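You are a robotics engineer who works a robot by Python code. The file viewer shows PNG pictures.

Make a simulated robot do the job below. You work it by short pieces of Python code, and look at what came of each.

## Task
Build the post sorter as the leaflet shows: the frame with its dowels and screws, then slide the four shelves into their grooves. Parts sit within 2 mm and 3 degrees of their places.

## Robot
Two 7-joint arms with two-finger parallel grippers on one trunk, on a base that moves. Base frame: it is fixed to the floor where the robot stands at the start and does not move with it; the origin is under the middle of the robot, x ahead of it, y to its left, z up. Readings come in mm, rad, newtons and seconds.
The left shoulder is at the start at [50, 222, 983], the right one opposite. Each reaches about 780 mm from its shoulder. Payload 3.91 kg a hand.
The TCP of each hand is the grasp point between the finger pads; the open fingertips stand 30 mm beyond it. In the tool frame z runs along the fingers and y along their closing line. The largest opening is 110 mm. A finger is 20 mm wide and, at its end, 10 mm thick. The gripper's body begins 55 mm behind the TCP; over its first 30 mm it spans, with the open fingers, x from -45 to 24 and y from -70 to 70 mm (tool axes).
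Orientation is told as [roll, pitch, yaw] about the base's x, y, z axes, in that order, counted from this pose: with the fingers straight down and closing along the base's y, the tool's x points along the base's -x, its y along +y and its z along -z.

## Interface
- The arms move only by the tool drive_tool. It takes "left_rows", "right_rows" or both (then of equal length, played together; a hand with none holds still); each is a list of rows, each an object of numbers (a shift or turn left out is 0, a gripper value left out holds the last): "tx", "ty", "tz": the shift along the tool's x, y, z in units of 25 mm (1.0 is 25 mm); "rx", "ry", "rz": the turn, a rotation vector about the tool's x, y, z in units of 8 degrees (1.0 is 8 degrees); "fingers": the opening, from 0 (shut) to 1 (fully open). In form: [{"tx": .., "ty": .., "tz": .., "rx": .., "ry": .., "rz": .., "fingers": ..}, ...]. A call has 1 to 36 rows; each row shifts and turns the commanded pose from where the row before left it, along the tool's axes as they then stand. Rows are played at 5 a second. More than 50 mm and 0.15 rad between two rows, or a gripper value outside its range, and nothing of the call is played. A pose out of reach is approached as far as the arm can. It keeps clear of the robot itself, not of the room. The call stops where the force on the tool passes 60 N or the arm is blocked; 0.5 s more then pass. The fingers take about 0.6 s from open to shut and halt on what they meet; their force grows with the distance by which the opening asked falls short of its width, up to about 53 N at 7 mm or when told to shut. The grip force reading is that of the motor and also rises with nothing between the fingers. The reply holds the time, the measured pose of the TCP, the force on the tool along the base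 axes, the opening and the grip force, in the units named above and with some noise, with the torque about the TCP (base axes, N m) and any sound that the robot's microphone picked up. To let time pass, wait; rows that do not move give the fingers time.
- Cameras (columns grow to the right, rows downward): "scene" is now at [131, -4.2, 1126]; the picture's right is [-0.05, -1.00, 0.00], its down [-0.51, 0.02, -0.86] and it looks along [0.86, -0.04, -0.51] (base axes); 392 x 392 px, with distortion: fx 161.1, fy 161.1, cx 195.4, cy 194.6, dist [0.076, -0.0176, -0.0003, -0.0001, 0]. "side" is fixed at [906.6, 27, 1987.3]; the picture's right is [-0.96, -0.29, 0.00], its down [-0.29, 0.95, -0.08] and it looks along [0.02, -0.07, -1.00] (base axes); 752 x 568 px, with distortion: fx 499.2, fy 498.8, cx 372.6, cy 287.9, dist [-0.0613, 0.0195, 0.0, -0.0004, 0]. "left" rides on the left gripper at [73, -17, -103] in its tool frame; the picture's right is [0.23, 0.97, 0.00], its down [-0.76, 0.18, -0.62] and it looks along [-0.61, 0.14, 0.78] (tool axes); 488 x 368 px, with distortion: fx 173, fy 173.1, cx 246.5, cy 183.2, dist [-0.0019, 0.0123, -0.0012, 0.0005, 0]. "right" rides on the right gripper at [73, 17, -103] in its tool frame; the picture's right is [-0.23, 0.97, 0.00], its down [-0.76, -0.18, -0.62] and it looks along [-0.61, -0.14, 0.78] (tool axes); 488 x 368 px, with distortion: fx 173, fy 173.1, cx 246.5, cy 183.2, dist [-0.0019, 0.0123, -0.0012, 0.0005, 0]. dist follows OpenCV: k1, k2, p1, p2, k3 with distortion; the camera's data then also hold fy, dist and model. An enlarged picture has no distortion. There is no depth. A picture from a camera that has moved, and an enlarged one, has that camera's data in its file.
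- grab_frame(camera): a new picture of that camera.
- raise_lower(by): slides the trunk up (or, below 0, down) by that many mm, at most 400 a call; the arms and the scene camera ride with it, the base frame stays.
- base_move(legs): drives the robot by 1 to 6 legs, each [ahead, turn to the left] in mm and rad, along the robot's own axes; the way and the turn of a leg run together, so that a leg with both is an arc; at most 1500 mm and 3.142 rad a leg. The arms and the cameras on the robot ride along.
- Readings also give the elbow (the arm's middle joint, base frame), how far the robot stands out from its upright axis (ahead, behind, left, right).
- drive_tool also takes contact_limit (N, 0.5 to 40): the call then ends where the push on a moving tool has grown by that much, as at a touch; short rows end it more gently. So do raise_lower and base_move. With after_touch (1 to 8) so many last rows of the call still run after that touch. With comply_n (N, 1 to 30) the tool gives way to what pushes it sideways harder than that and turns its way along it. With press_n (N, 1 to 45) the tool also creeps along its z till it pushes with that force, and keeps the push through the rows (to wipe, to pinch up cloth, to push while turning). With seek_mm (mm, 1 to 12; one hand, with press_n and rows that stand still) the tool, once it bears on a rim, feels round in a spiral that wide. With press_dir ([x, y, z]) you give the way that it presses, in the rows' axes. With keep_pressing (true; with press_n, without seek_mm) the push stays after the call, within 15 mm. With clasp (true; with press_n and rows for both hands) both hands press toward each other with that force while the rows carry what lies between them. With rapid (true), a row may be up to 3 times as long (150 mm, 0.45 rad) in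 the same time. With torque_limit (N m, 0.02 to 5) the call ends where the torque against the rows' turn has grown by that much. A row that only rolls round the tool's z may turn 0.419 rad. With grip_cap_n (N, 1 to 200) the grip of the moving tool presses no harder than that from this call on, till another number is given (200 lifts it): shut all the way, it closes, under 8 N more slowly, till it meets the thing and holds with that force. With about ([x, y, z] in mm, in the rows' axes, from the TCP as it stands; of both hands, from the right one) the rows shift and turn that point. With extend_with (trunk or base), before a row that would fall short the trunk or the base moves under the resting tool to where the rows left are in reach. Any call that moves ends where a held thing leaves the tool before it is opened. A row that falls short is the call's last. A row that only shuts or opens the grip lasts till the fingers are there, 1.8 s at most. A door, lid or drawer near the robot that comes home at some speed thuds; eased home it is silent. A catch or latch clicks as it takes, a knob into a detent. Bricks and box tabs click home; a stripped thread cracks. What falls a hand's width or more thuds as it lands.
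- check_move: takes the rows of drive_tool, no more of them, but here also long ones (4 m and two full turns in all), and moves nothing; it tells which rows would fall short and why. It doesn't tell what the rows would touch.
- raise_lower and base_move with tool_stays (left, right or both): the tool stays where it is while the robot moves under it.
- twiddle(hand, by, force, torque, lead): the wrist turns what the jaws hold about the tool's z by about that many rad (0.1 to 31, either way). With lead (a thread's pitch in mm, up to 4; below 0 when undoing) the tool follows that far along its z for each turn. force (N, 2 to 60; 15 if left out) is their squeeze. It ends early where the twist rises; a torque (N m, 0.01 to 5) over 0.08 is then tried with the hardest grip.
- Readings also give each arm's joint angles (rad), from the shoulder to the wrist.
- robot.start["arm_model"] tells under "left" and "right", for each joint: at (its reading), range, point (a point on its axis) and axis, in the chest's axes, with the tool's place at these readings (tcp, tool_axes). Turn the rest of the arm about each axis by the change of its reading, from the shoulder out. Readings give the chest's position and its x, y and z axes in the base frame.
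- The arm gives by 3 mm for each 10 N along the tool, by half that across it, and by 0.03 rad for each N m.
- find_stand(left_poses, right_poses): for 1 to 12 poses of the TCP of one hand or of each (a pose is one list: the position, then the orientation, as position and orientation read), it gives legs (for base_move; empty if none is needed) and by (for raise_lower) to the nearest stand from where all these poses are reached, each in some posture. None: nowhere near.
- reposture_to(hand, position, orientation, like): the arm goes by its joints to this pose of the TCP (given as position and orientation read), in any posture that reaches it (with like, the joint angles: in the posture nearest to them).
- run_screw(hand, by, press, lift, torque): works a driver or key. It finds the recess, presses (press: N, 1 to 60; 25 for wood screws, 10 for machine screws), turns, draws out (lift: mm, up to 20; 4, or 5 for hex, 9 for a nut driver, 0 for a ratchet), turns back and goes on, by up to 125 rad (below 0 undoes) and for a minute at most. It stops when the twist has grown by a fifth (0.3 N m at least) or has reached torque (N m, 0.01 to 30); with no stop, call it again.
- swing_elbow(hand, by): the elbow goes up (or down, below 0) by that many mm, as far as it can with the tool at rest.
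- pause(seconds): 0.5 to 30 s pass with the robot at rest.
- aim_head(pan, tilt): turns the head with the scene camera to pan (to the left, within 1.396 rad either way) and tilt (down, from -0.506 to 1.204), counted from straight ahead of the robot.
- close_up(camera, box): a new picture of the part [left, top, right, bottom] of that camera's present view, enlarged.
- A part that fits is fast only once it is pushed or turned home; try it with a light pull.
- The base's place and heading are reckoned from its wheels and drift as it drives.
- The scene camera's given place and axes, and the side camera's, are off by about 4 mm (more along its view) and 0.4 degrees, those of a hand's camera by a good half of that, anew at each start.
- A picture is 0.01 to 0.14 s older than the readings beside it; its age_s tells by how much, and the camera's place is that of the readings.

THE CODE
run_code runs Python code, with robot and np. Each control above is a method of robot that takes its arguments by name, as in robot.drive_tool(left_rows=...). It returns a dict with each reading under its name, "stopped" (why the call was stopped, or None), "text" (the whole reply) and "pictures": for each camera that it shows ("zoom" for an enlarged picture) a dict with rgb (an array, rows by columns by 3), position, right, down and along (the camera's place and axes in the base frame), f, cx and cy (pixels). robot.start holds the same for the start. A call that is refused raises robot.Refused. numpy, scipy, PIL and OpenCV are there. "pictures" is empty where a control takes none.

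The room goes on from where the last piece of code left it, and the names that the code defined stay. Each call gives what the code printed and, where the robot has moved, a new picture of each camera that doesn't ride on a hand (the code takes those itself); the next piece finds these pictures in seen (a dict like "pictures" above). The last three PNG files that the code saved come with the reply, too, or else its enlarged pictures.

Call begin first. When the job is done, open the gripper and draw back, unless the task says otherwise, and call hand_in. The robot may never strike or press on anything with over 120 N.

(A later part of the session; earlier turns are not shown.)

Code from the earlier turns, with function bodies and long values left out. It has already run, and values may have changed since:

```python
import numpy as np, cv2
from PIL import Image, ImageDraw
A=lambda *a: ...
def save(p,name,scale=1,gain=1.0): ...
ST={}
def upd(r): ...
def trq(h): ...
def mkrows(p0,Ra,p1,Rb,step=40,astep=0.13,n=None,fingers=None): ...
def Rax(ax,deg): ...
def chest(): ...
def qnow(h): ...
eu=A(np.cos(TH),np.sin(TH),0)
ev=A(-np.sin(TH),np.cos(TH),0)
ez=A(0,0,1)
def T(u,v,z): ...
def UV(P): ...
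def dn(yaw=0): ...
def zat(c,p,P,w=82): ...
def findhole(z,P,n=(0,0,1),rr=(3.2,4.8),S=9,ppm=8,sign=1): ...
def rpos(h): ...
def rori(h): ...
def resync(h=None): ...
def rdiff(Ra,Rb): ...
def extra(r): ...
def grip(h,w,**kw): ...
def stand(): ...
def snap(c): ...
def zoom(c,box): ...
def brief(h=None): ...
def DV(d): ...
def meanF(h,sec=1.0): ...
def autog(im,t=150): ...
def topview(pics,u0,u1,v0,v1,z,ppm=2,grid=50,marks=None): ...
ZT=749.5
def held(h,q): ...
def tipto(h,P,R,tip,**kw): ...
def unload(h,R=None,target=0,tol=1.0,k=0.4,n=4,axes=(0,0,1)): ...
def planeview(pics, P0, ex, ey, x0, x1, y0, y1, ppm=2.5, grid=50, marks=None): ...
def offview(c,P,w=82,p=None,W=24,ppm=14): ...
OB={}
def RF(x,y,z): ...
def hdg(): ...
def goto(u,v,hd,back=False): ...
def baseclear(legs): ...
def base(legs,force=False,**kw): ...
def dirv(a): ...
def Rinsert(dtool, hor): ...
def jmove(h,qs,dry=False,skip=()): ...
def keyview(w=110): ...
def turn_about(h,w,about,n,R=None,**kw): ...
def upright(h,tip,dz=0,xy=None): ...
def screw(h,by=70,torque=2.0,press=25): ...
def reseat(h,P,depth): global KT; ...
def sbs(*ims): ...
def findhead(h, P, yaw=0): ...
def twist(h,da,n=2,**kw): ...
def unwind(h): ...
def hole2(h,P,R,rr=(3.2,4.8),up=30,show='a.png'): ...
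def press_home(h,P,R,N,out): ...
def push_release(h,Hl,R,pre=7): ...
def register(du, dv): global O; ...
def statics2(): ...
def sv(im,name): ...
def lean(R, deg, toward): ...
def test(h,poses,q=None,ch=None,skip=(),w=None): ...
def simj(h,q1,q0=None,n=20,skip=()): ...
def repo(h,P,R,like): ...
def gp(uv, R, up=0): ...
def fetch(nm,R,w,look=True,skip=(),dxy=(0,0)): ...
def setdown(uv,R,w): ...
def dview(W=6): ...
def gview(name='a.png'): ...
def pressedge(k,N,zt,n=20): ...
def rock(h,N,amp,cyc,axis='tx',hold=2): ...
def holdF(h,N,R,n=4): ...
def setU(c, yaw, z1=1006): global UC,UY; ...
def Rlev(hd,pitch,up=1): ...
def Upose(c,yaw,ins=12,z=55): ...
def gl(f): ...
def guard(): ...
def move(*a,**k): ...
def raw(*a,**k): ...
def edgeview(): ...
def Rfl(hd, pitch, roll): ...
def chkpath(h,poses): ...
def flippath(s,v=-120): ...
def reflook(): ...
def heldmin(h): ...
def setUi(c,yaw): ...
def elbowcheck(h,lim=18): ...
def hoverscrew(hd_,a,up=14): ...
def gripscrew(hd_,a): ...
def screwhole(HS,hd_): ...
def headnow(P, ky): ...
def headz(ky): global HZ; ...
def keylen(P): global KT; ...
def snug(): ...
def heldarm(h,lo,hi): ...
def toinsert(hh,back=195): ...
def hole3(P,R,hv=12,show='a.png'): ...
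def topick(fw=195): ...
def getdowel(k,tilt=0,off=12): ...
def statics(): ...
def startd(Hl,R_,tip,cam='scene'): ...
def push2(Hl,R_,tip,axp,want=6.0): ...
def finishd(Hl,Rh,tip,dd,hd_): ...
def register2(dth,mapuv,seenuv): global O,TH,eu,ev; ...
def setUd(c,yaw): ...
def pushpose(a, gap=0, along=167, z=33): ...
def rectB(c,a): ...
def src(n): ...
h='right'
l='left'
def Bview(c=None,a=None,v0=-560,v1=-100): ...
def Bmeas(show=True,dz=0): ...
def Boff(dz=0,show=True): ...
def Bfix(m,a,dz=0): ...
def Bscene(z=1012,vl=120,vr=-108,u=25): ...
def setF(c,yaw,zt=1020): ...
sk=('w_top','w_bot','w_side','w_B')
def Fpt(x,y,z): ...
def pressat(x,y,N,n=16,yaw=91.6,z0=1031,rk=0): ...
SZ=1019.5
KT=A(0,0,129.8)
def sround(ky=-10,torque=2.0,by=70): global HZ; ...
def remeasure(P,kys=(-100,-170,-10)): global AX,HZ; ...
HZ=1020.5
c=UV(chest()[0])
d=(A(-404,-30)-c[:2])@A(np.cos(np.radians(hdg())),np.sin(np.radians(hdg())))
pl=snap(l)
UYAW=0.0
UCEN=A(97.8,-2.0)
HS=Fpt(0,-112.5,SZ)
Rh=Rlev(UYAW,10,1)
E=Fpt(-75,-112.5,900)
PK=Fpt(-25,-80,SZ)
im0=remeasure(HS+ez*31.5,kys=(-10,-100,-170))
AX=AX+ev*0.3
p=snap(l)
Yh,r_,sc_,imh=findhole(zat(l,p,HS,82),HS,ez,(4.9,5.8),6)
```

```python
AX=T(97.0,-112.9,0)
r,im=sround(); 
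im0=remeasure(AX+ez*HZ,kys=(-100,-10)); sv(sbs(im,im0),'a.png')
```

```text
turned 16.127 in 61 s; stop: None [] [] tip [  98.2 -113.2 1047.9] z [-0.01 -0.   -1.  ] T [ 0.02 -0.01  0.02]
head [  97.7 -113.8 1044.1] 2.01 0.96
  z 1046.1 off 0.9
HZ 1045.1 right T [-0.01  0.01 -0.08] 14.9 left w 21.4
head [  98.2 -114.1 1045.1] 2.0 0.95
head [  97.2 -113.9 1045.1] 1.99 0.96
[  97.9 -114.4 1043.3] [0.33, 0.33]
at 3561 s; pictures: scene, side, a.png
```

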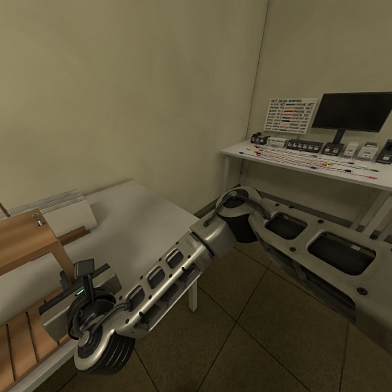

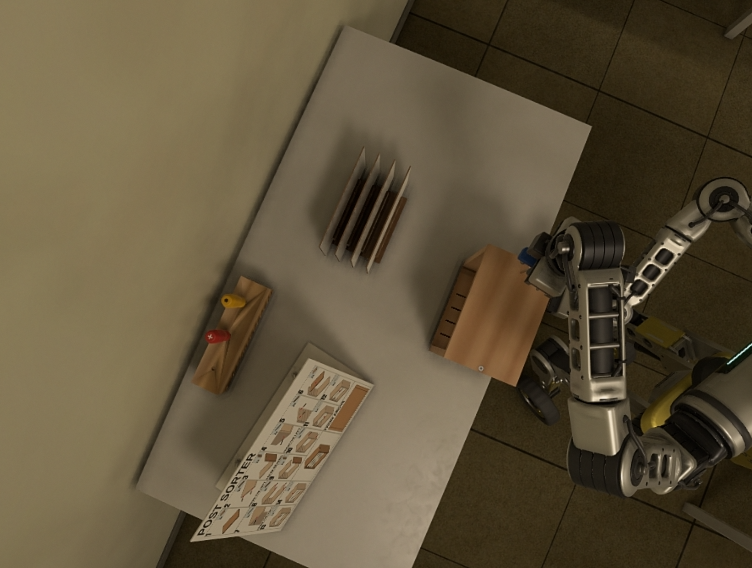

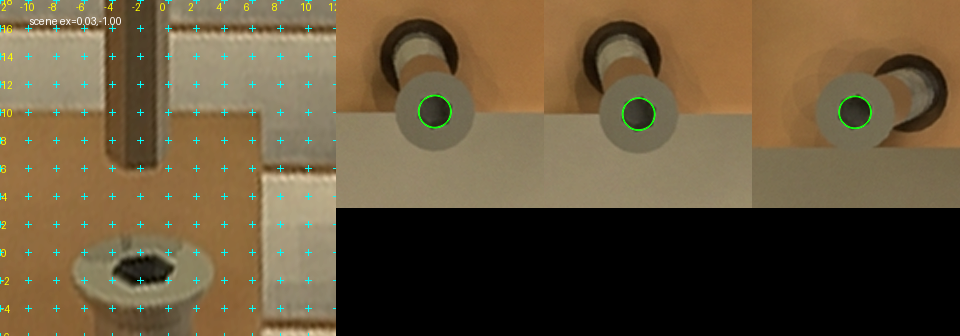

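```python
AX=T(98.3,-114.2,0); HZ=1043.8; ims=[]
for k in range(2):
    r,im=sround(); ims.append(im)
    if r['stopped']: break
sv(sbs(*ims),'a.png')
```

```text
turned 16.109 in 54 s; stop: None [] [] tip [  97.  -114.4 1039.9] z [-0.01 -0.   -1.  ] T [-0.02  0.02  0.01]
head [  97.5 -114.3 1036.9] 2.01 0.96
  z 1037.9 off 0.7
HZ 1037.4 right T [ 0.01 -0.02 -0.09] 14.9 left w 21.4
turned 16.074 in 56 s; stop: None [] [] tip [  95.6 -113.8 1033.9] z [-0.01  0.   -1.  ] T [0.03 0.   0.01]
head [  98.3 -114.2 1030.5] 2.01 0.96
  z 1030.6 off 0.0
HZ 1030.6 right T [ 0.    0.06 -0.13] 14.9 left w 21.4
at 3688 s; pictures: scene, side, a.png
```

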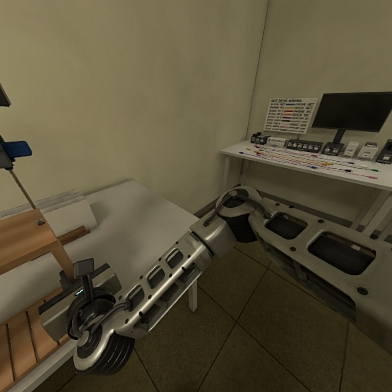

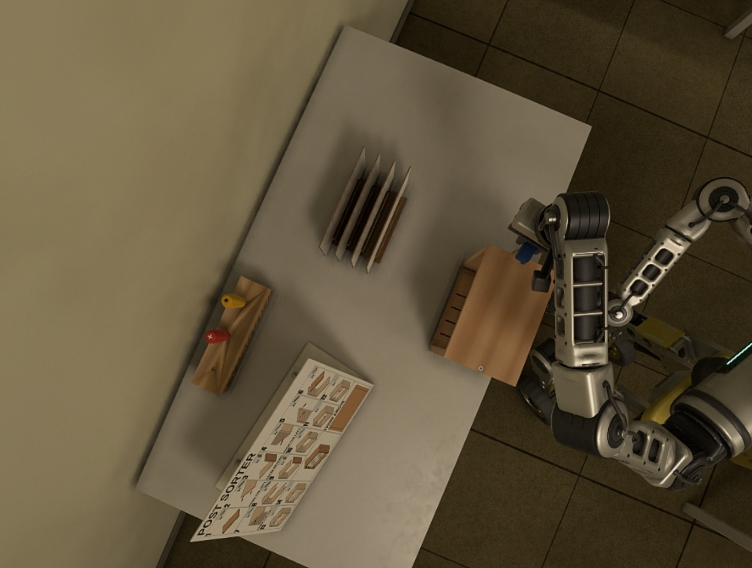

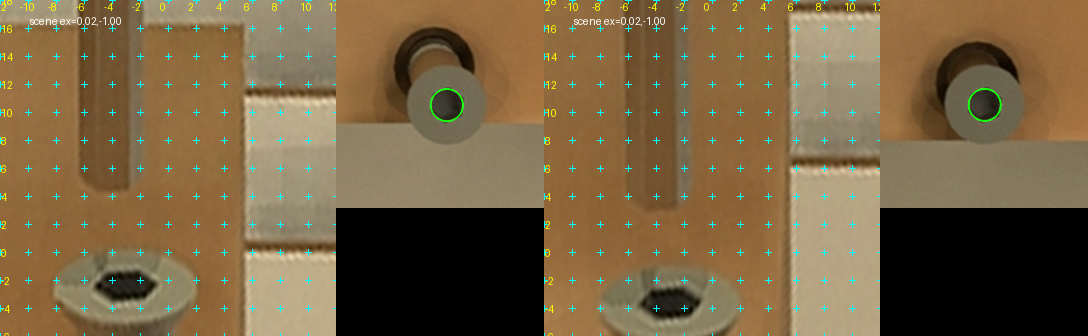

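```python
keylen(PK); HZ=1028.8
r,im=sround(); sv(im,'a.png')
```

```text
key length True 124.0
turned 11.973 in 47 s; stop: None [] [] tip [  96.2 -114.  1028. ] z [-0.01  0.01 -1.  ] T [0.   0.01 0.  ]
head [  98.  -114.7 1023.7] 2.0 0.97
  z 1025.5 off 0.1
HZ 1024.6 right T [ 0.    0.02 -0.29] 14.9 left w 21.4
at 3750 s; pictures: scene, side, a.png
```

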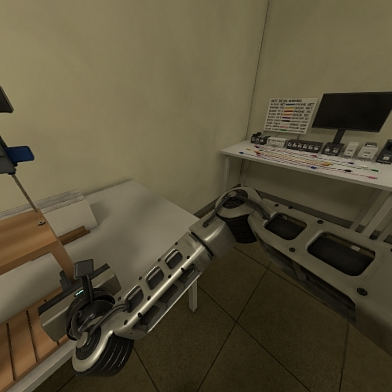

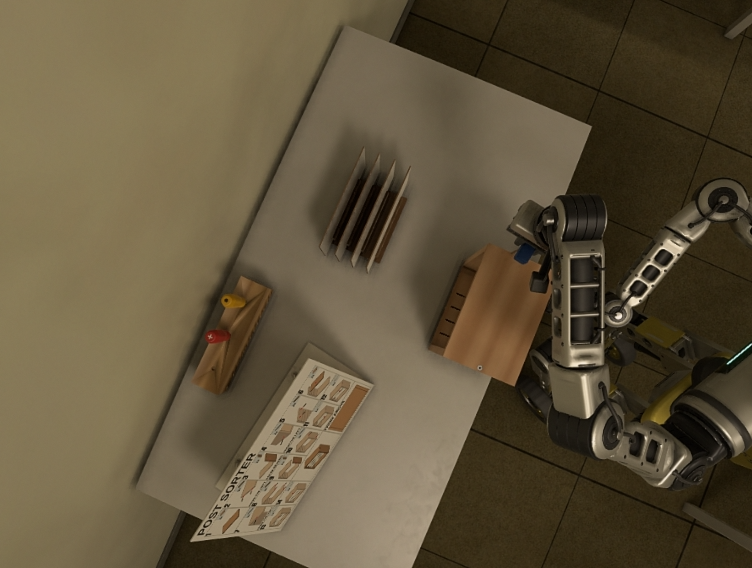

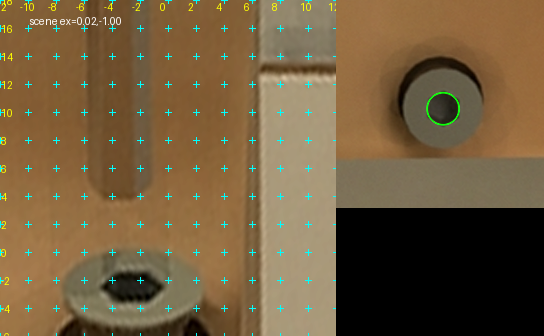

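```python
HZ=1022.8; AX=T(98.2,-114.5,0)
tipto(l,AX+ez*(HZ+5),dn(-10),KT,skip=('screw',),step=10); upd(robot.pause(seconds=0.5))
r=screw(l,by=16,torque=2.5); brief()
sv(offview('scene',AX+ez*1017,66,W=24,ppm=14),'a.png')
```

```text
turned 8.727 in 42 s; stop: the grip bears no more twist [] [] tip [  98.  -115.6 1017.7] z [ 0.01 -0.03 -1.  ] T [-0.01  0.13  0.  ]
left uvz [  96.1 -112.1 1141.6] z-> [0.015, -0.029, -0.999] F [-0.8  0.2  2.3] T [-0.03  0.13  0.  ] w 21.4 g 53.1 q [ 2.25  0.61 -1.87  1.39  2.08 -1.75  0.69]
right uvz [  41.8 -114.7  901.3] z-> [0.985, -0.013, -0.173] F [ 2.2 -0.8  0.1] T [-0.03  0.26 -0.37] w 14.9 g 52.7 q [ 1.41 -0.08 -2.03  1.76 -0.16 -1.35 -1.19]
at 3796 s; pictures: scene, side, a.png
```

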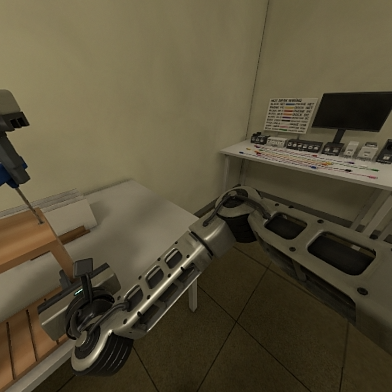

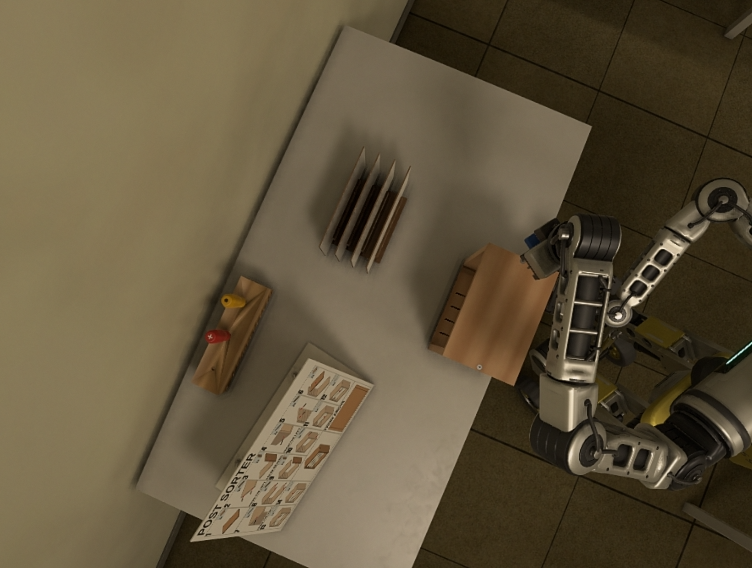

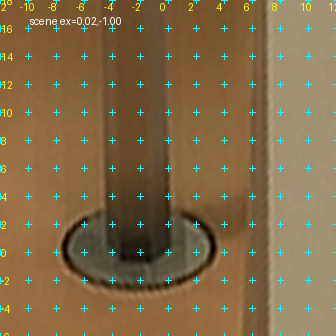

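```python
snug(); upright(l,KT,4); keylen(PK)
Y,o,im,sco=headnow(AX+ez*SZ,-100); sv(sbs(im,offview('scene',AX+ez*1017,66,W=24,ppm=14)),'a.png')
im,z=keyview(); sv(im,'b.png')
```

```text
[-0.86  1.14  8.56]
0 ang 0.058 Tz -0.01 w 21.4 F [-1.5  1.2  6.3] right Tz -0.37 []
1 ang 0.075 Tz 1.17 w 21.4 F [-2.2 -0.2  7.3] right Tz -0.65 []
2 ang 0.127 Tz 1.45 w 21.4 F [-1.5  0.1  8.4] right Tz -0.78 []
3 ang 0.176 Tz 1.67 w 21.4 F [-2.3  0.3  7.8] right Tz -0.92 []
4 ang 0.237 Tz 1.86 w 21.5 F [-2.5  0.   7.7] right Tz -1.08 []
5 ang 0.294 Tz 1.88 w 21.5 F [-2.5 -1.3  6.1] right Tz -1.22 []
6 ang 0.354 Tz 1.87 w 22.4 F [-0.9 -1.3  5.7] right Tz -1.22 []
7 ang 0.408 Tz 1.88 w 23.0 F [-1.3 -1.1  5.3] right Tz -1.33 []
8 ang 0.467 Tz 1.92 w 23.1 F [-1.8 -1.2  5.7] right Tz -1.18 []
9 ang 0.537 Tz 2.07 w 23.3 F [-2.4 -1.9  6.6] right Tz -1.29 []
unwound 4 [-0.03 -0.08  0.  ] 21.4
left uvz [  96.3 -112.3 1166. ] z-> [0.02, -0.027, -0.999] F [-0.6 -0.2 -0.4] T [ 0.02 -0.01 -0.03] w 21.4 g 53.2 q [ 2.25  0.58 -1.8   1.32  2.07 -1.82  0.31]
right uvz [  40.9 -114.   900.7] z-> [0.984, -0.019, -0.175] F [ 0.4 -0.6  1.6] T [-0.07 -0.02 -0.63] w 14.9 g 52.6 q [ 1.41 -0.08 -2.04  1.76 -0.16 -1.36 -1.19]
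key length True 121.1
head [  98.  -116.2 1019.5] 2.01 0.97
view dir in tool [0.18 0.96 0.22]
at 3826 s; pictures: scene, side, a.png, b.png
```

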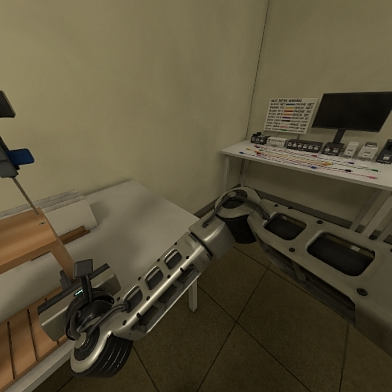

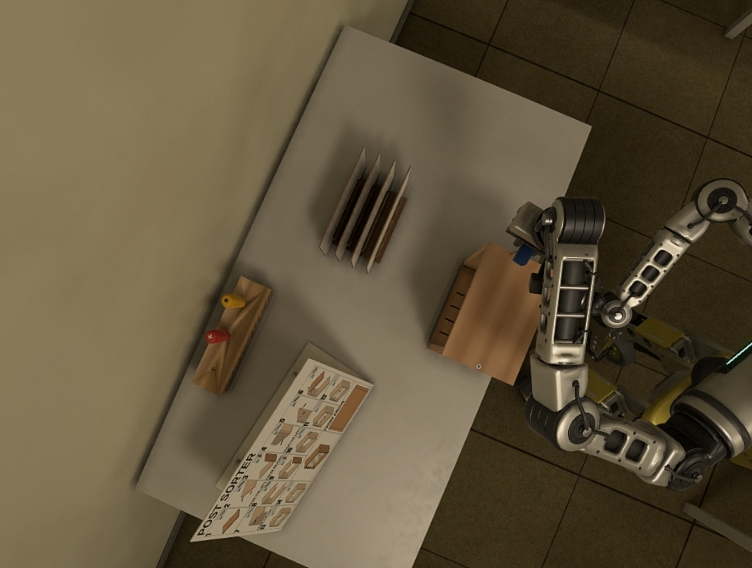

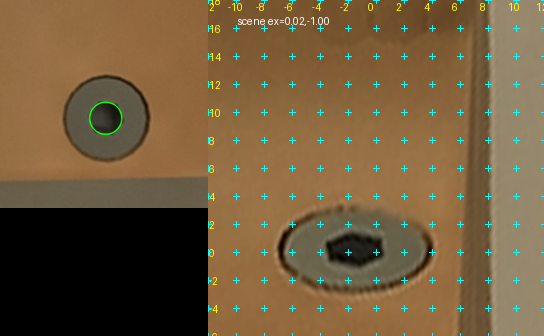

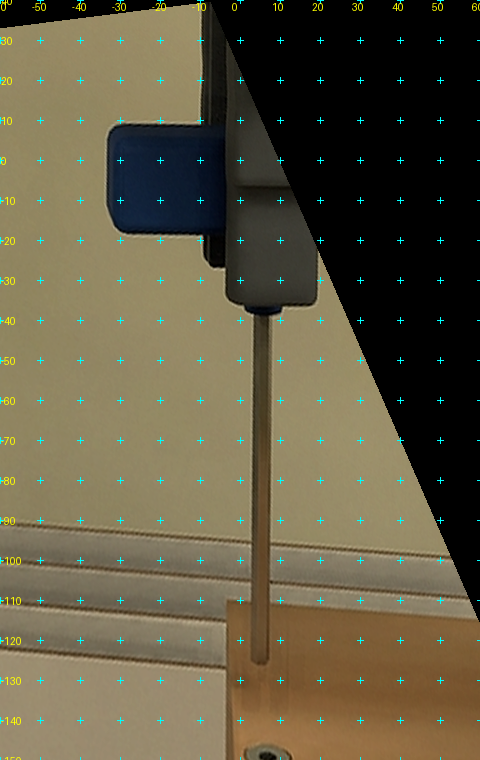

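```python
OB.pop('screw',None)
unload(h,axes=(1,1,0)); grip(h,40); move(h,rpos(h)-dirv(UYAW)*85+ez*12,Rh,skip=sk,step=8,contact_limit=8); brief(h)
move(l,T(40,-30,1190),dn(-60),step=20); move(l,RF(340,250,1175),dn(hdg()+10),step=20); brief(l)
base([[-170,0]]); stand()
legs=[[0,np.radians(-hdg())]]; print(baseclear(legs)); base(legs); stand(); brief()
p=snap('scene'); sv(topview([p,zat('scene',p,Fpt(0,0,1019.5),190)],-20,220,-160,160,1019.5,3,20,marks=[rectB(UCEN,90+UYAW)]),'a.png')
```

```text
right uvz [ -42.9 -114.7  911.8] z-> [0.985, -0.006, -0.175] F [ 0.1 -0.1  0.1] T [-0.06 -0.02  0.03] w 39.6 g 0.0 q [ 1.4  -0.01 -2.07  2.08 -0.21 -1.61 -1.23]
left uvz [   9.7    3.5 1177. ] z-> [-0.002, 0.002, -1.0] F [ 0.4 -0.7 -0.9] T [-0.01 -0.02 -0.04] w 21.4 g 52.9 q [ 2.58  0.93 -1.94  1.82  2.26 -1.88  1.06]
stand uv [-559.   55. 1106.] heading -31.2
{}
stand uv [-559.   55. 1106.] heading -0.1
left uvz [-218.8  302.5 1176.5] z-> [0.001, -0.002, -1.0] F [ 0.9  0.3 -0.7] T [ 0.02  0.   -0.02] w 21.4 g 52.8 q [ 2.58  0.94 -1.93  1.83  2.25 -1.88  1.07]
right uvz [-202.7  177.1  910.7] z-> [0.848, 0.5, -0.177] F [ 0.6 -0.   0. ] T [-0.05  0.01  0.  ] w 39.6 g 0.0 q [ 1.4  -0.01 -2.07  2.08 -0.21 -1.61 -1.23]
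at 3840 s; pictures: scene, side, a.png
```

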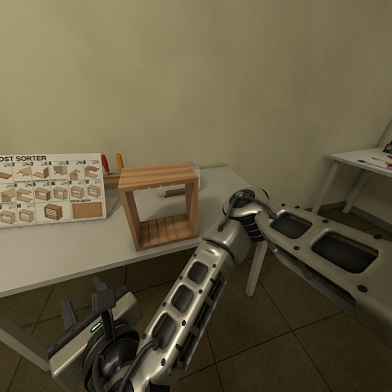

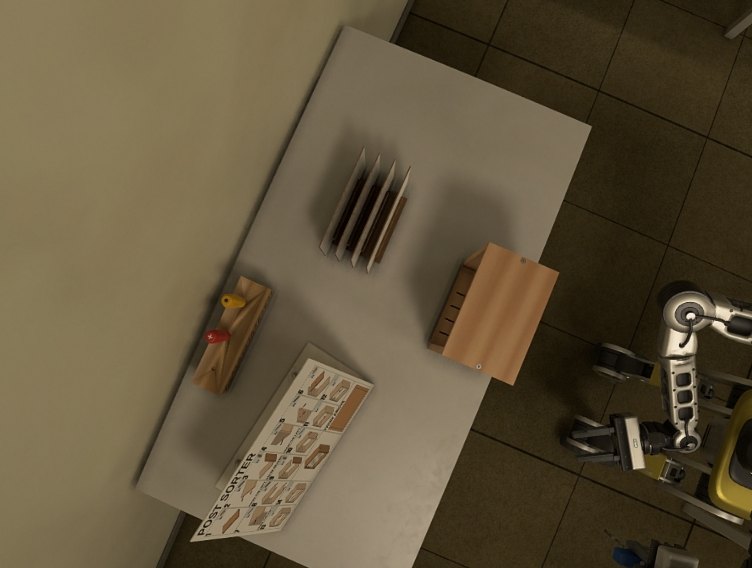

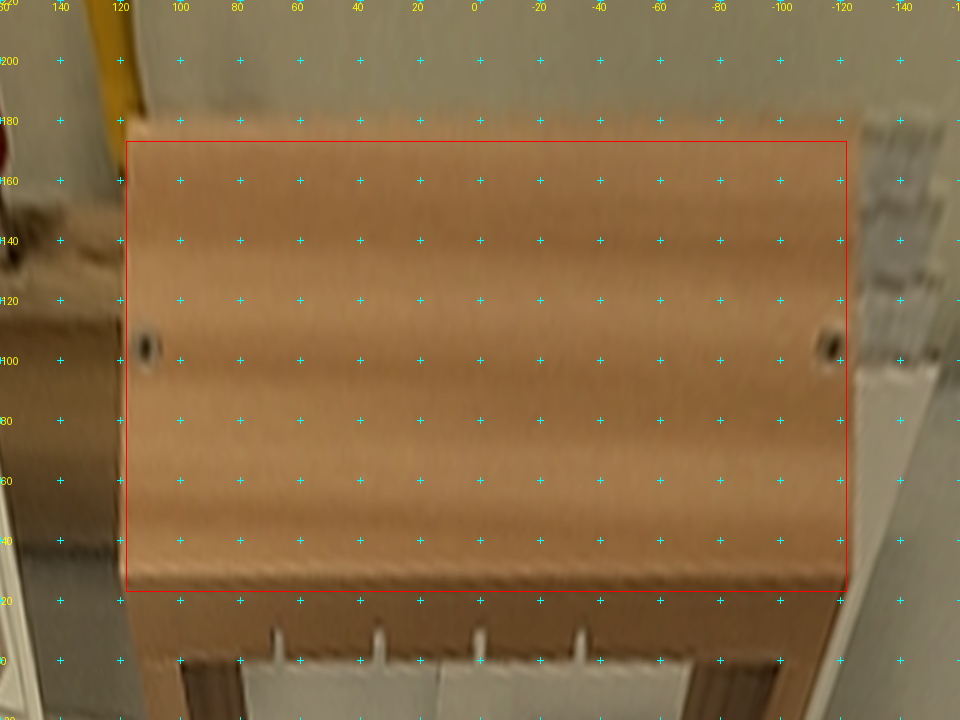

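```python
z1=zoom('scene',[0,185,66,230]); z2=zoom('scene',[45,185,111,230])
sv(Image.fromarray(sbs(autog(z1['rgb']),autog(z2['rgb']))).resize((1600,int(1600*z1['rgb'].shape[0]/(2*z1['rgb'].shape[1]))),Image.LANCZOS),'a.png')
def arc(a,G,R_,PV,ax):
    Q=Rax(ax,a); return PV+Q@(G-PV),Q@R_
UCEN=A(100,-2); UYAW=0.0; setF(UCEN,UYAW-90,1020)
G=Fpt(-55,112.5,965); Rt=Rlev(UYAW,0,1); PV=Fpt(0,-120,ZT); ax=dirv(UYAW)
print(DV(arc(90,G,Rt,PV,ax)[1][:,0]),UV(arc(90,G,Rt,PV,ax)[0]))
seq=[(G-ax*80,Rt),(G,Rt)]+[arc(a,G,Rt,PV,ax) for a in(15,30,45,60,75,90)]
test(h,seq,skip=sk); chkpath(h,seq)
```

```text
[ 0. -1.  0.] [  45.  -337.5  982. ]
[-35. 110. 965.] q [ 0.78  0.05 -1.24  1.68 -0.73 -1.38 -1.85] err 0.0 marg 0.45 sw 422 elb [-293. -162.  900.] {}
[ 45. 110. 965.] q [ 1.    0.03 -1.31  1.37 -0.57 -1.24 -1.67] err 0.0 marg 0.43 sw 479 elb [-254. -156.  951.] {}
[  45.   47. 1018.] q [ 1.01  0.22 -1.18  1.63 -0.46 -1.24 -1.57] err 0.0 marg 0.62 sw 431 elb [-255. -213.  956.] {}
[  45.  -28. 1052.] q [ 0.97  0.4  -1.01  1.81 -0.34 -1.18 -1.45] err 0.0 marg 0.70 sw 393 elb [-272. -269.  956.] {}
[  45. -110. 1066.] q [ 0.89  0.61 -0.84  1.91 -0.2  -1.06 -1.27] err 0.0 marg 0.60 sw 370 elb [-304. -325.  957.] {}
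[  45. -192. 1059.] q [ 0.76  0.8  -0.68  1.92 -0.1  -0.86 -1.04] err 0.0 marg 0.59 sw 368 elb [-348. -372.  959.] {}
[  45. -270. 1030.] q [ 0.56  0.91 -0.48  1.85 -0.04 -0.61 -0.8 ] err 0.0 marg 0.67 sw 385 elb [-393. -397.  955.] {}
[  45. -337.  982.] q [ 0.36  0.9  -0.29  1.68  0.01 -0.33 -0.64] err 0.0 marg 0.83 sw 420 elb [-424. -398.  937.] {}
9 every row is in reach
at 3840 s; pictures: scene, side, a.png
```

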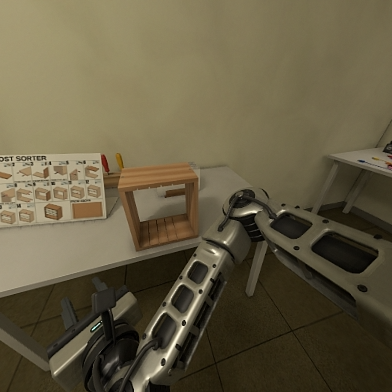

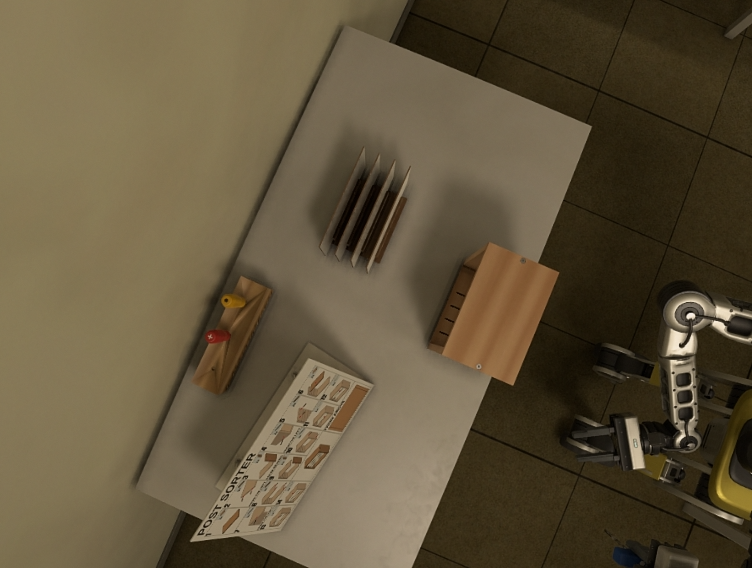

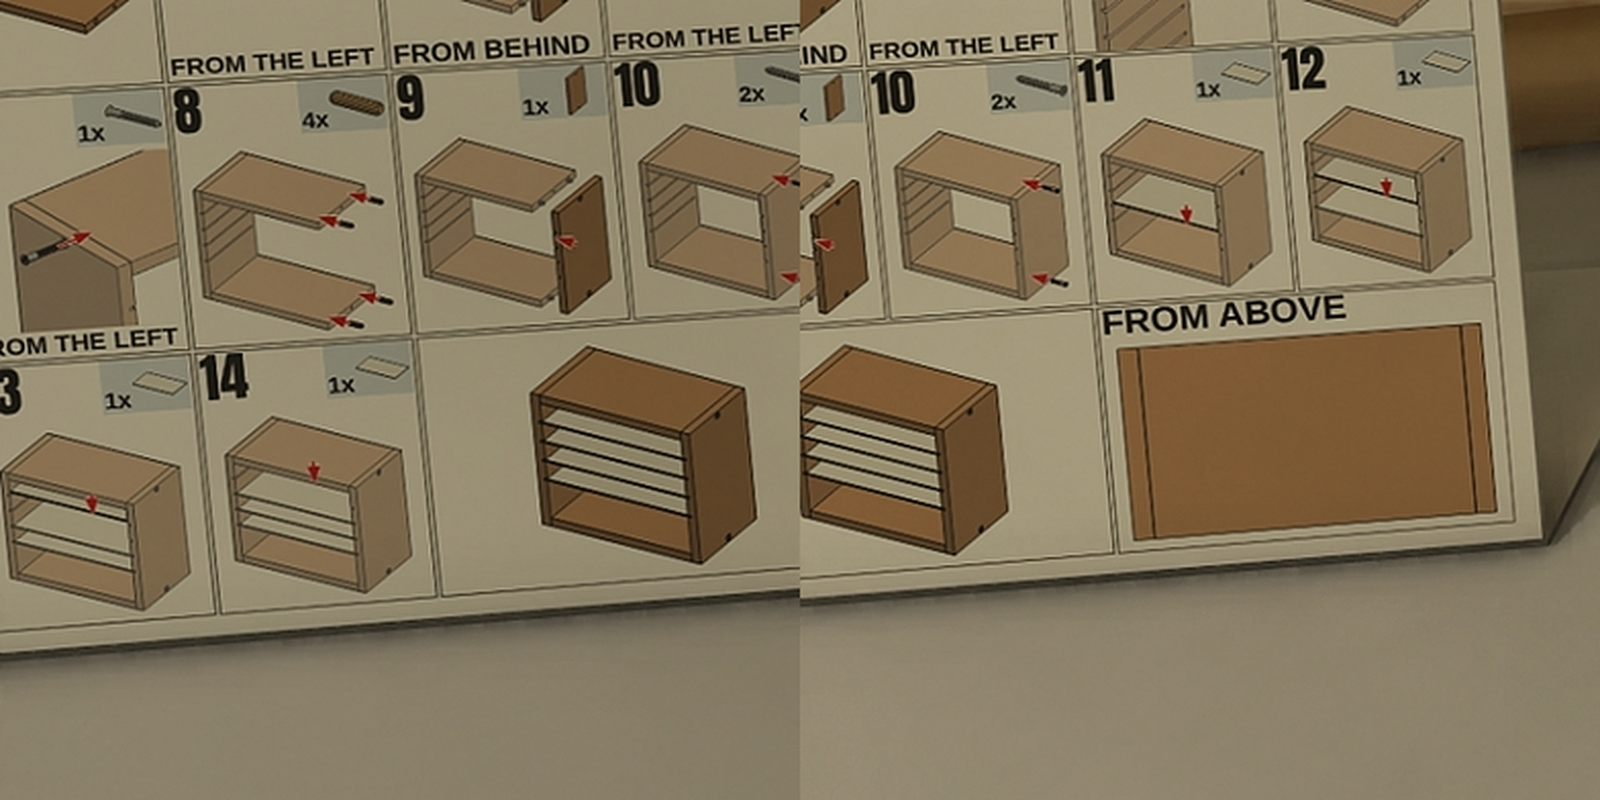

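```python
E=Fpt(-75,112.5,965)
move(h,T(-130,130,940),Rlev(10,5,1),step=20); move(h,E-ax*60,Rt,step=15); upd(robot.pause(seconds=0.5)); brief(h); elbowcheck(h)
p=snap(h); sv(planeview([p,zat(h,p,E+ez*30,150)],E,-dirv(UYAW+90),ez,-50,130,-30,80,5,10),'a.png')
sv(topview([p],-20,200,-140,140,1019.5,3,20,marks=[rectB(UCEN,90+UYAW)]),'b.png')
```

```text
right uvz [-35.1 111.9 965.1] z-> [1.0, 0.003, 0.002] F [0.4 0.4 0. ] T [ 0.   -0.02 -0.02] w 39.6 g 0.0 q [ 1.44  0.04 -1.92  1.67 -0.14 -1.68 -1.23]
  elbow [-213. -161. 1064.] clear 190 [ 1.44  0.04 -1.92  1.67 -0.14 -1.68 -1.23]
at 3844 s; pictures: scene, side, a.png, b.png
```

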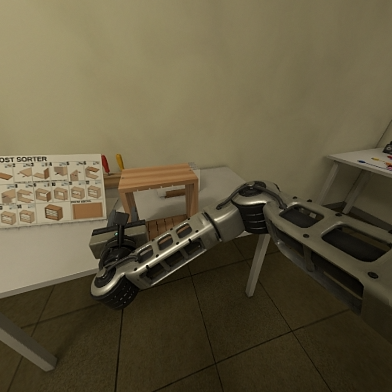

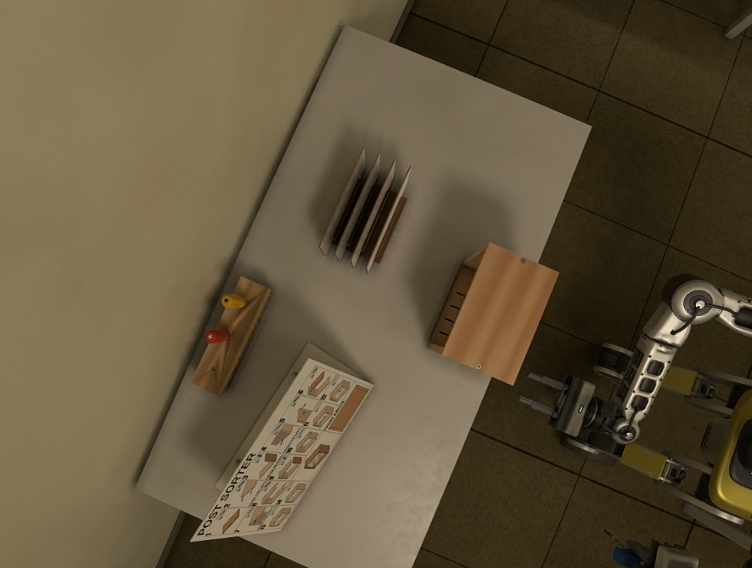

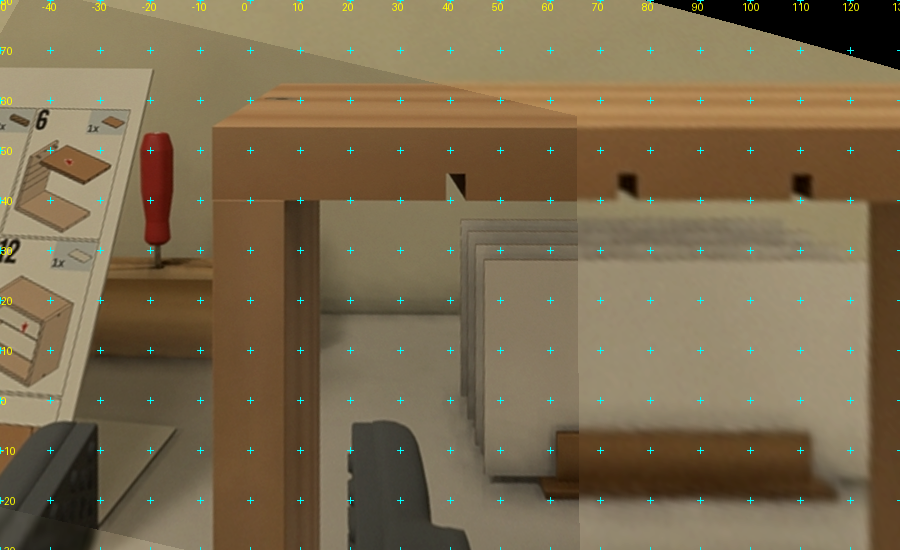

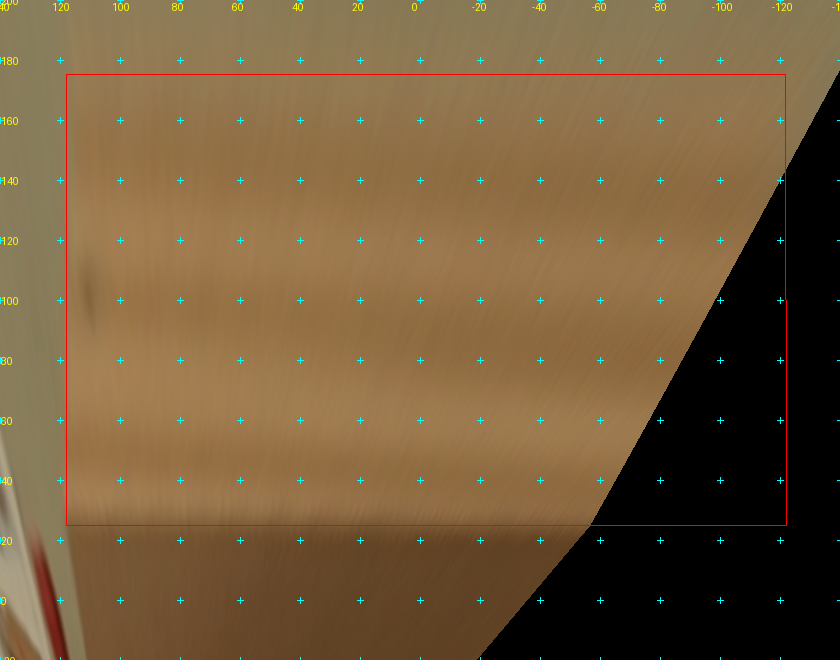

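```python
UCEN=A(103,-2); UYAW=-0.3; setF(UCEN,UYAW-90,1020); ax=dirv(UYAW); Rt=Rlev(UYAW,0,1)
G=Fpt(-50,112.5,965); PV=Fpt(0,-120,ZT)
r=move(h,G,Rt,skip=sk,step=5,contact_limit=5); assert not r['stopped']
grip(h,0,grip_cap_n=200); print(meanF(h,0.5).round(1)); brief(h); resync()
G=rpos(h); Rt=rori(h)
def roll(a0,a1,da=1.5):
    n=int(np.ceil(abs(a1-a0)/da)); rows=[]; p_,R_=arc(a0,G,Rt,PV,ax)
    for a in np.linspace(a0,a1,n+1)[1:]:
        p2,R2=arc(a,G,Rt,PV,ax); rows+=mkrows(p_,R_,p2,R2,n=1); p_,R_=p2,R2
    r=upd(robot.drive_tool(right_rows=rows)); resync(h); F=meanF(h,0.5)
    print('a',a1,r['stopped'],extra(r),'err',DV(rpos(h)-p_).round(1),np.degrees(DV(rdiff(R_,rori(h)))).round(1),'F',F.round(1),'T',DV(trq(h)).round(2),'w',ST[h+'_grip_width'],qnow(h)); return r
roll(0,4,0.8); roll(4,12)
save(zat('scene',snap('scene'),Fpt(-75,-30,880),150),'a.png',2)
```

```text
[-0.5 -1.5  0.6]
right uvz [ 52.6 110.2 965.8] z-> [1.0, -0.005, 0.001] F [-0.1 -1.8 -0.6] T [-0.   -0.04 -0.06] w 14.7 g 52.5 q [ 1.43 -0.   -1.89  1.32 -0.13 -1.37 -1.22]
a 4 None [] err [-0.6  0.8 -0.4] [-1.5  0.1  0.7] F [ 0.6  3.1 -1.5] T [-0.81 -0.01  0.26] w 15.1 [ 1.46  0.07 -1.86  1.4  -0.13 -1.37 -1.21]
a 12 None [] err [ 0.   1.3 -0. ] [-1.7  0.1  0.7] F [0.6 3.2 1.9] T [-0.96  0.13  0.23] w 15.1 [ 1.53  0.2  -1.82  1.56 -0.09 -1.36 -1.12]
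at 3853 s; pictures: scene, side, a.png
```

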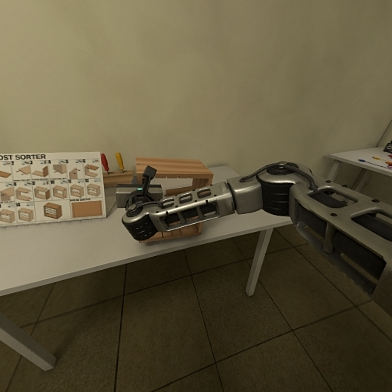

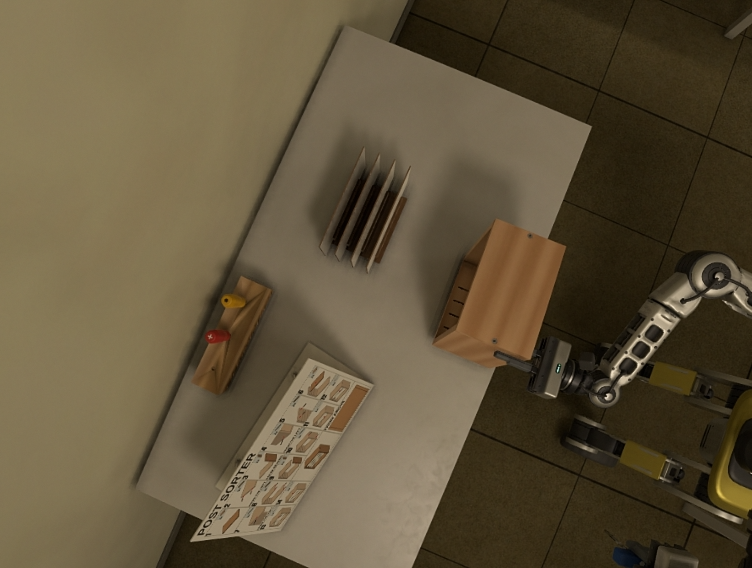

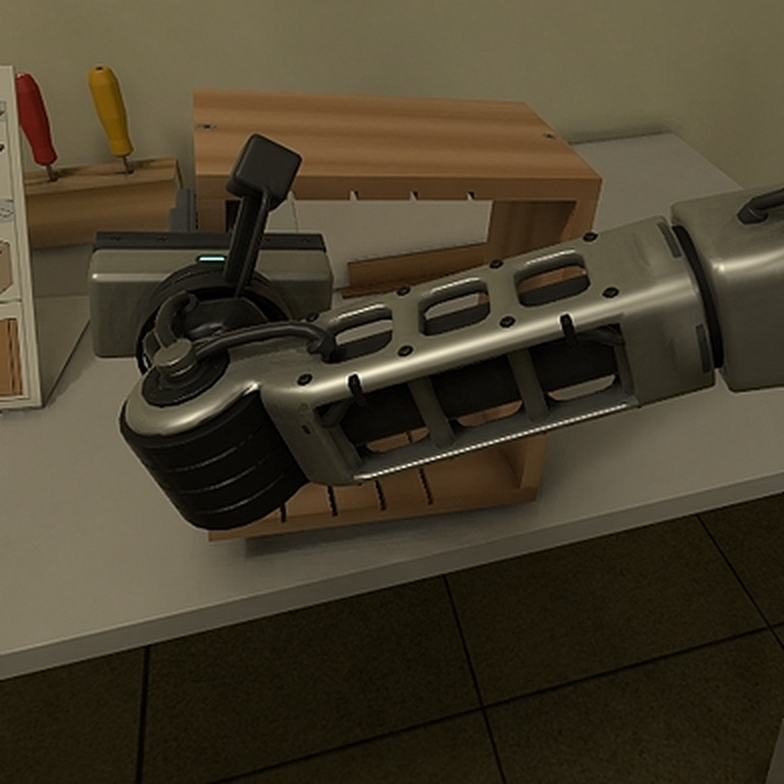

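```python
raw(h,ez*1.5,2); G=G+Rax(ax,-12)@(ez*1.5); PV=PV; print(meanF(h,0.5).round(1),DV(trq(h)).round(2))
roll(12,27); roll(27,42); elbowcheck(h)
roll(42,52)
save(zat('scene',snap('scene'),Fpt(-75,-130,880),170),'a.png',2)
```

```text
[-0.1  2.5  0.7] [-0.98  0.1   0.25]
a 27 None [] err [ 1.9 -0.9  2.5] [-1.6  0.1  0.5] F [1.7 1.9 6.3] T [-0.91  0.35  0.29] w 15.1 [ 1.53  0.46 -1.71  1.75 -0.1  -1.29 -0.97]
a 42 None [] err [ 0.5 -3.5  5. ] [-1.3 -0.2  0.3] F [ 3.2 -1.4 12.2] T [-0.91  0.33  0.15] w 15.0 [ 1.5   0.73 -1.62  1.87 -0.11 -1.15 -0.78]
  elbow [-274. -351. 1095.] clear 125 [ 1.5   0.73 -1.62  1.87 -0.11 -1.15 -0.78]
a 52 None [] err [ 0.9 -4.1  7.7] [-1.5  0.1 -0.2] F [ 1.6 -4.9 12. ] T [-0.87  0.47  0.11] w 15.0 [ 1.51  0.88 -1.6   1.9  -0.09 -1.03 -0.62]
at 3862 s; pictures: scene, side, a.png
```

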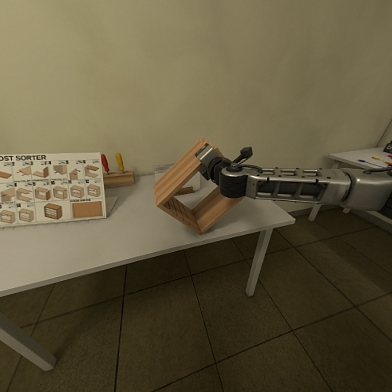

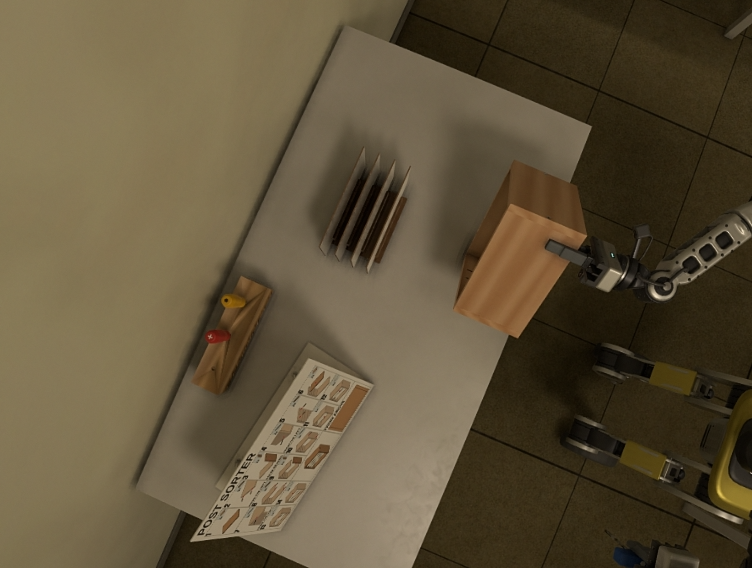

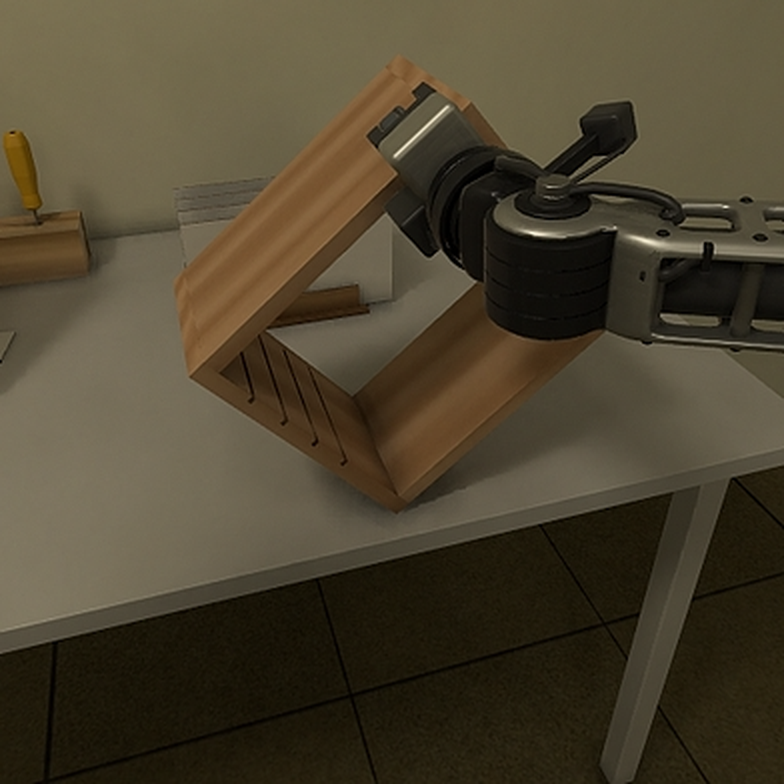

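```python
def rstep(da,Ft,k=0.45):
    R_=rori(h); P=rpos(h); pv=P+R_@(Rt.T@(PV-G))
    p2,R2=arc(da,P,R_,pv,ax); F=meanF(h,0.5)
    p2=p2+ez*np.clip((F[2]-Ft)*k,-4,5)+eu*np.clip(F[0]*0.3,-1,1)
    r=upd(robot.drive_tool(right_rows=mkrows(P,R_,p2,R2,n=max(2,int(abs(da)/1.3))))); resync(h); F=meanF(h,0.5)
    a=np.degrees(np.arctan2(-DV(rori(h)[:,0])[1],DV(rori(h)[:,0])[2])); pv=rpos(h)+rori(h)@(Rt.T@(PV-G))
    print('a %.1f'%a,r['stopped'],extra(r),'tcp',UV(rpos(h)).round(1),'pv',UV(pv).round(1),'F',F.round(1),'T',DV(trq(h)).round(2),'w',ST[h+'_grip_width']); return a
a=rstep(0,0); a=rstep(0,0)
for Ft in (-1,-3,-5,-6): a=rstep(5,Ft)
save(zat('scene',snap('scene'),Fpt(-75,-180,880),170),'a.png',2)
```

```text
a 50.6 None [] tcp [  52.2 -154.5 1074.4] pv [ 102.9 -133.9  756.6] F [ 1.4 -4.2  4.9] T [-0.9   0.16  0.06] w 15.0
a 50.6 None [] tcp [  52.2 -154.4 1074.4] pv [ 102.9 -133.8  756.6] F [ 1.  -4.1  1.7] T [-0.89  0.15  0.04] w 15.0
a 56.8 None [] tcp [  54.5 -180.  1067.8] pv [ 105.1 -125.4  754.1] F [ 0.  -2.2 -4.7] T [-0.17 -0.05 -0.18] w 15.0
a 61.6 None [] tcp [  53.3 -206.3 1061.6] pv [ 104.5 -125.4  753.7] F [-1.2 -2.1 -4.7] T [-0.18 -0.03 -0.11] w 15.0
a 66.8 None [] tcp [  52.4 -232.6 1052.9] pv [ 104.3 -124.3  753.7] F [ 0.6 -2.5 -4.1] T [-0.04  0.   -0.14] w 15.0
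a 71.3 None [] tcp [  53.1 -257.5 1044.8] pv [  99.6 -125.8  754.2] F [  0.4   0.3 -13.4] T [-0.37  0.35  0.04] w 15.0
at 3874 s; pictures: scene, side, a.png
```

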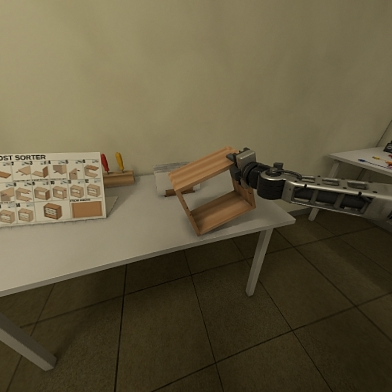

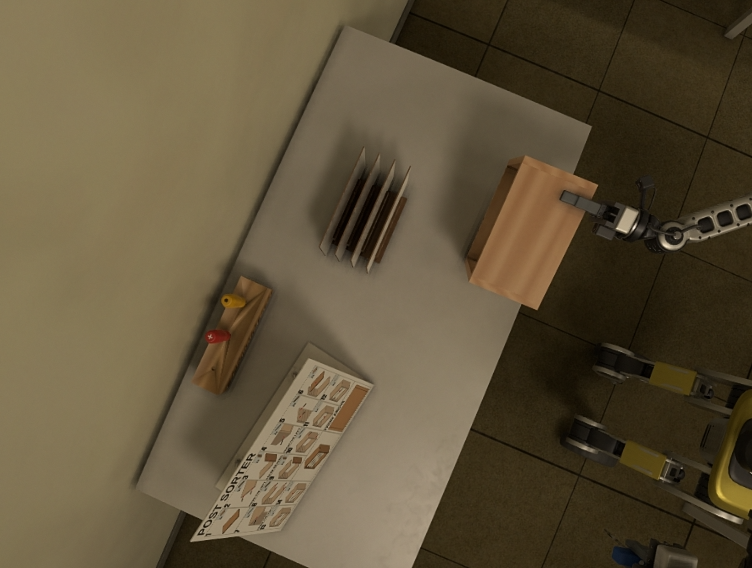

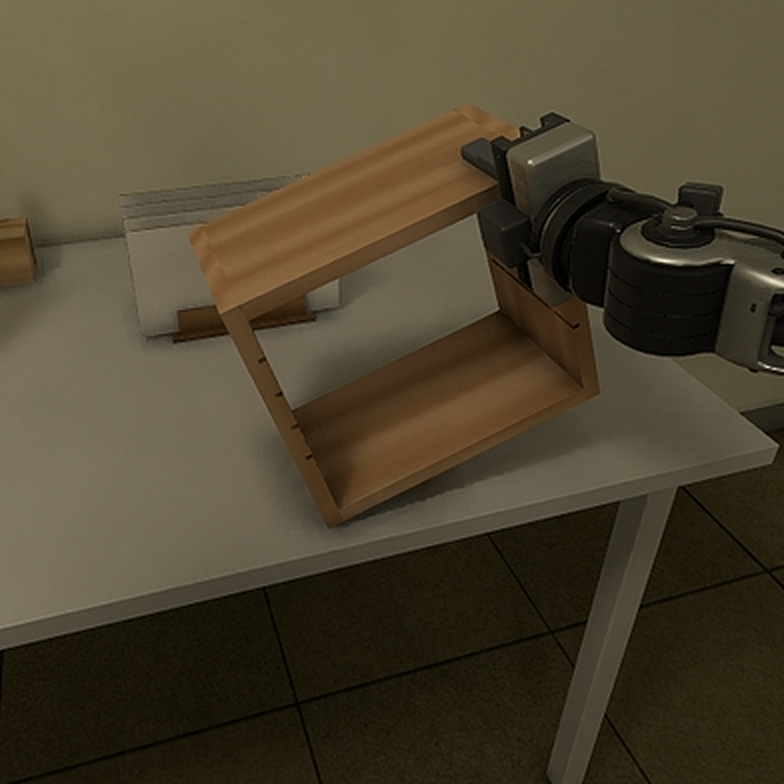

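```python
a=rstep(4,-9,0.35)
while a<85.5: a=rstep(min(4,87-a),-8.5,0.35)
save(zat('scene',snap('scene'),Fpt(-75,-250,880),170),'a.png',2)
```

```text
a 75.7 None [] tcp [  51.3 -277.9 1033.8] pv [  99.2 -124.4  754.3] F [ -0.9  -0.7 -10.2] T [-0.36  0.45  0.09] w 15.0
a 79.7 None [] tcp [  52.7 -297.2 1019.9] pv [ 101.  -124.1  752.2] F [ -0.1   0.5 -11.7] T [-0.31  0.42  0.13] w 15.0
a 83.9 None [] tcp [  52.7 -313.8 1006.6] pv [ 102.7 -122.   752.3] F [-0.8 -0.6 -9.7] T [-0.23  0.22  0.06] w 15.0
a 87.1 None [] tcp [  51.7 -327.7  994.2] pv [ 102.5 -122.1  751.1] F [-0.9 -1.1 -8.8] T [-0.25  0.14 -0.02] w 15.0
at 3882 s; pictures: scene, side, a.png
```

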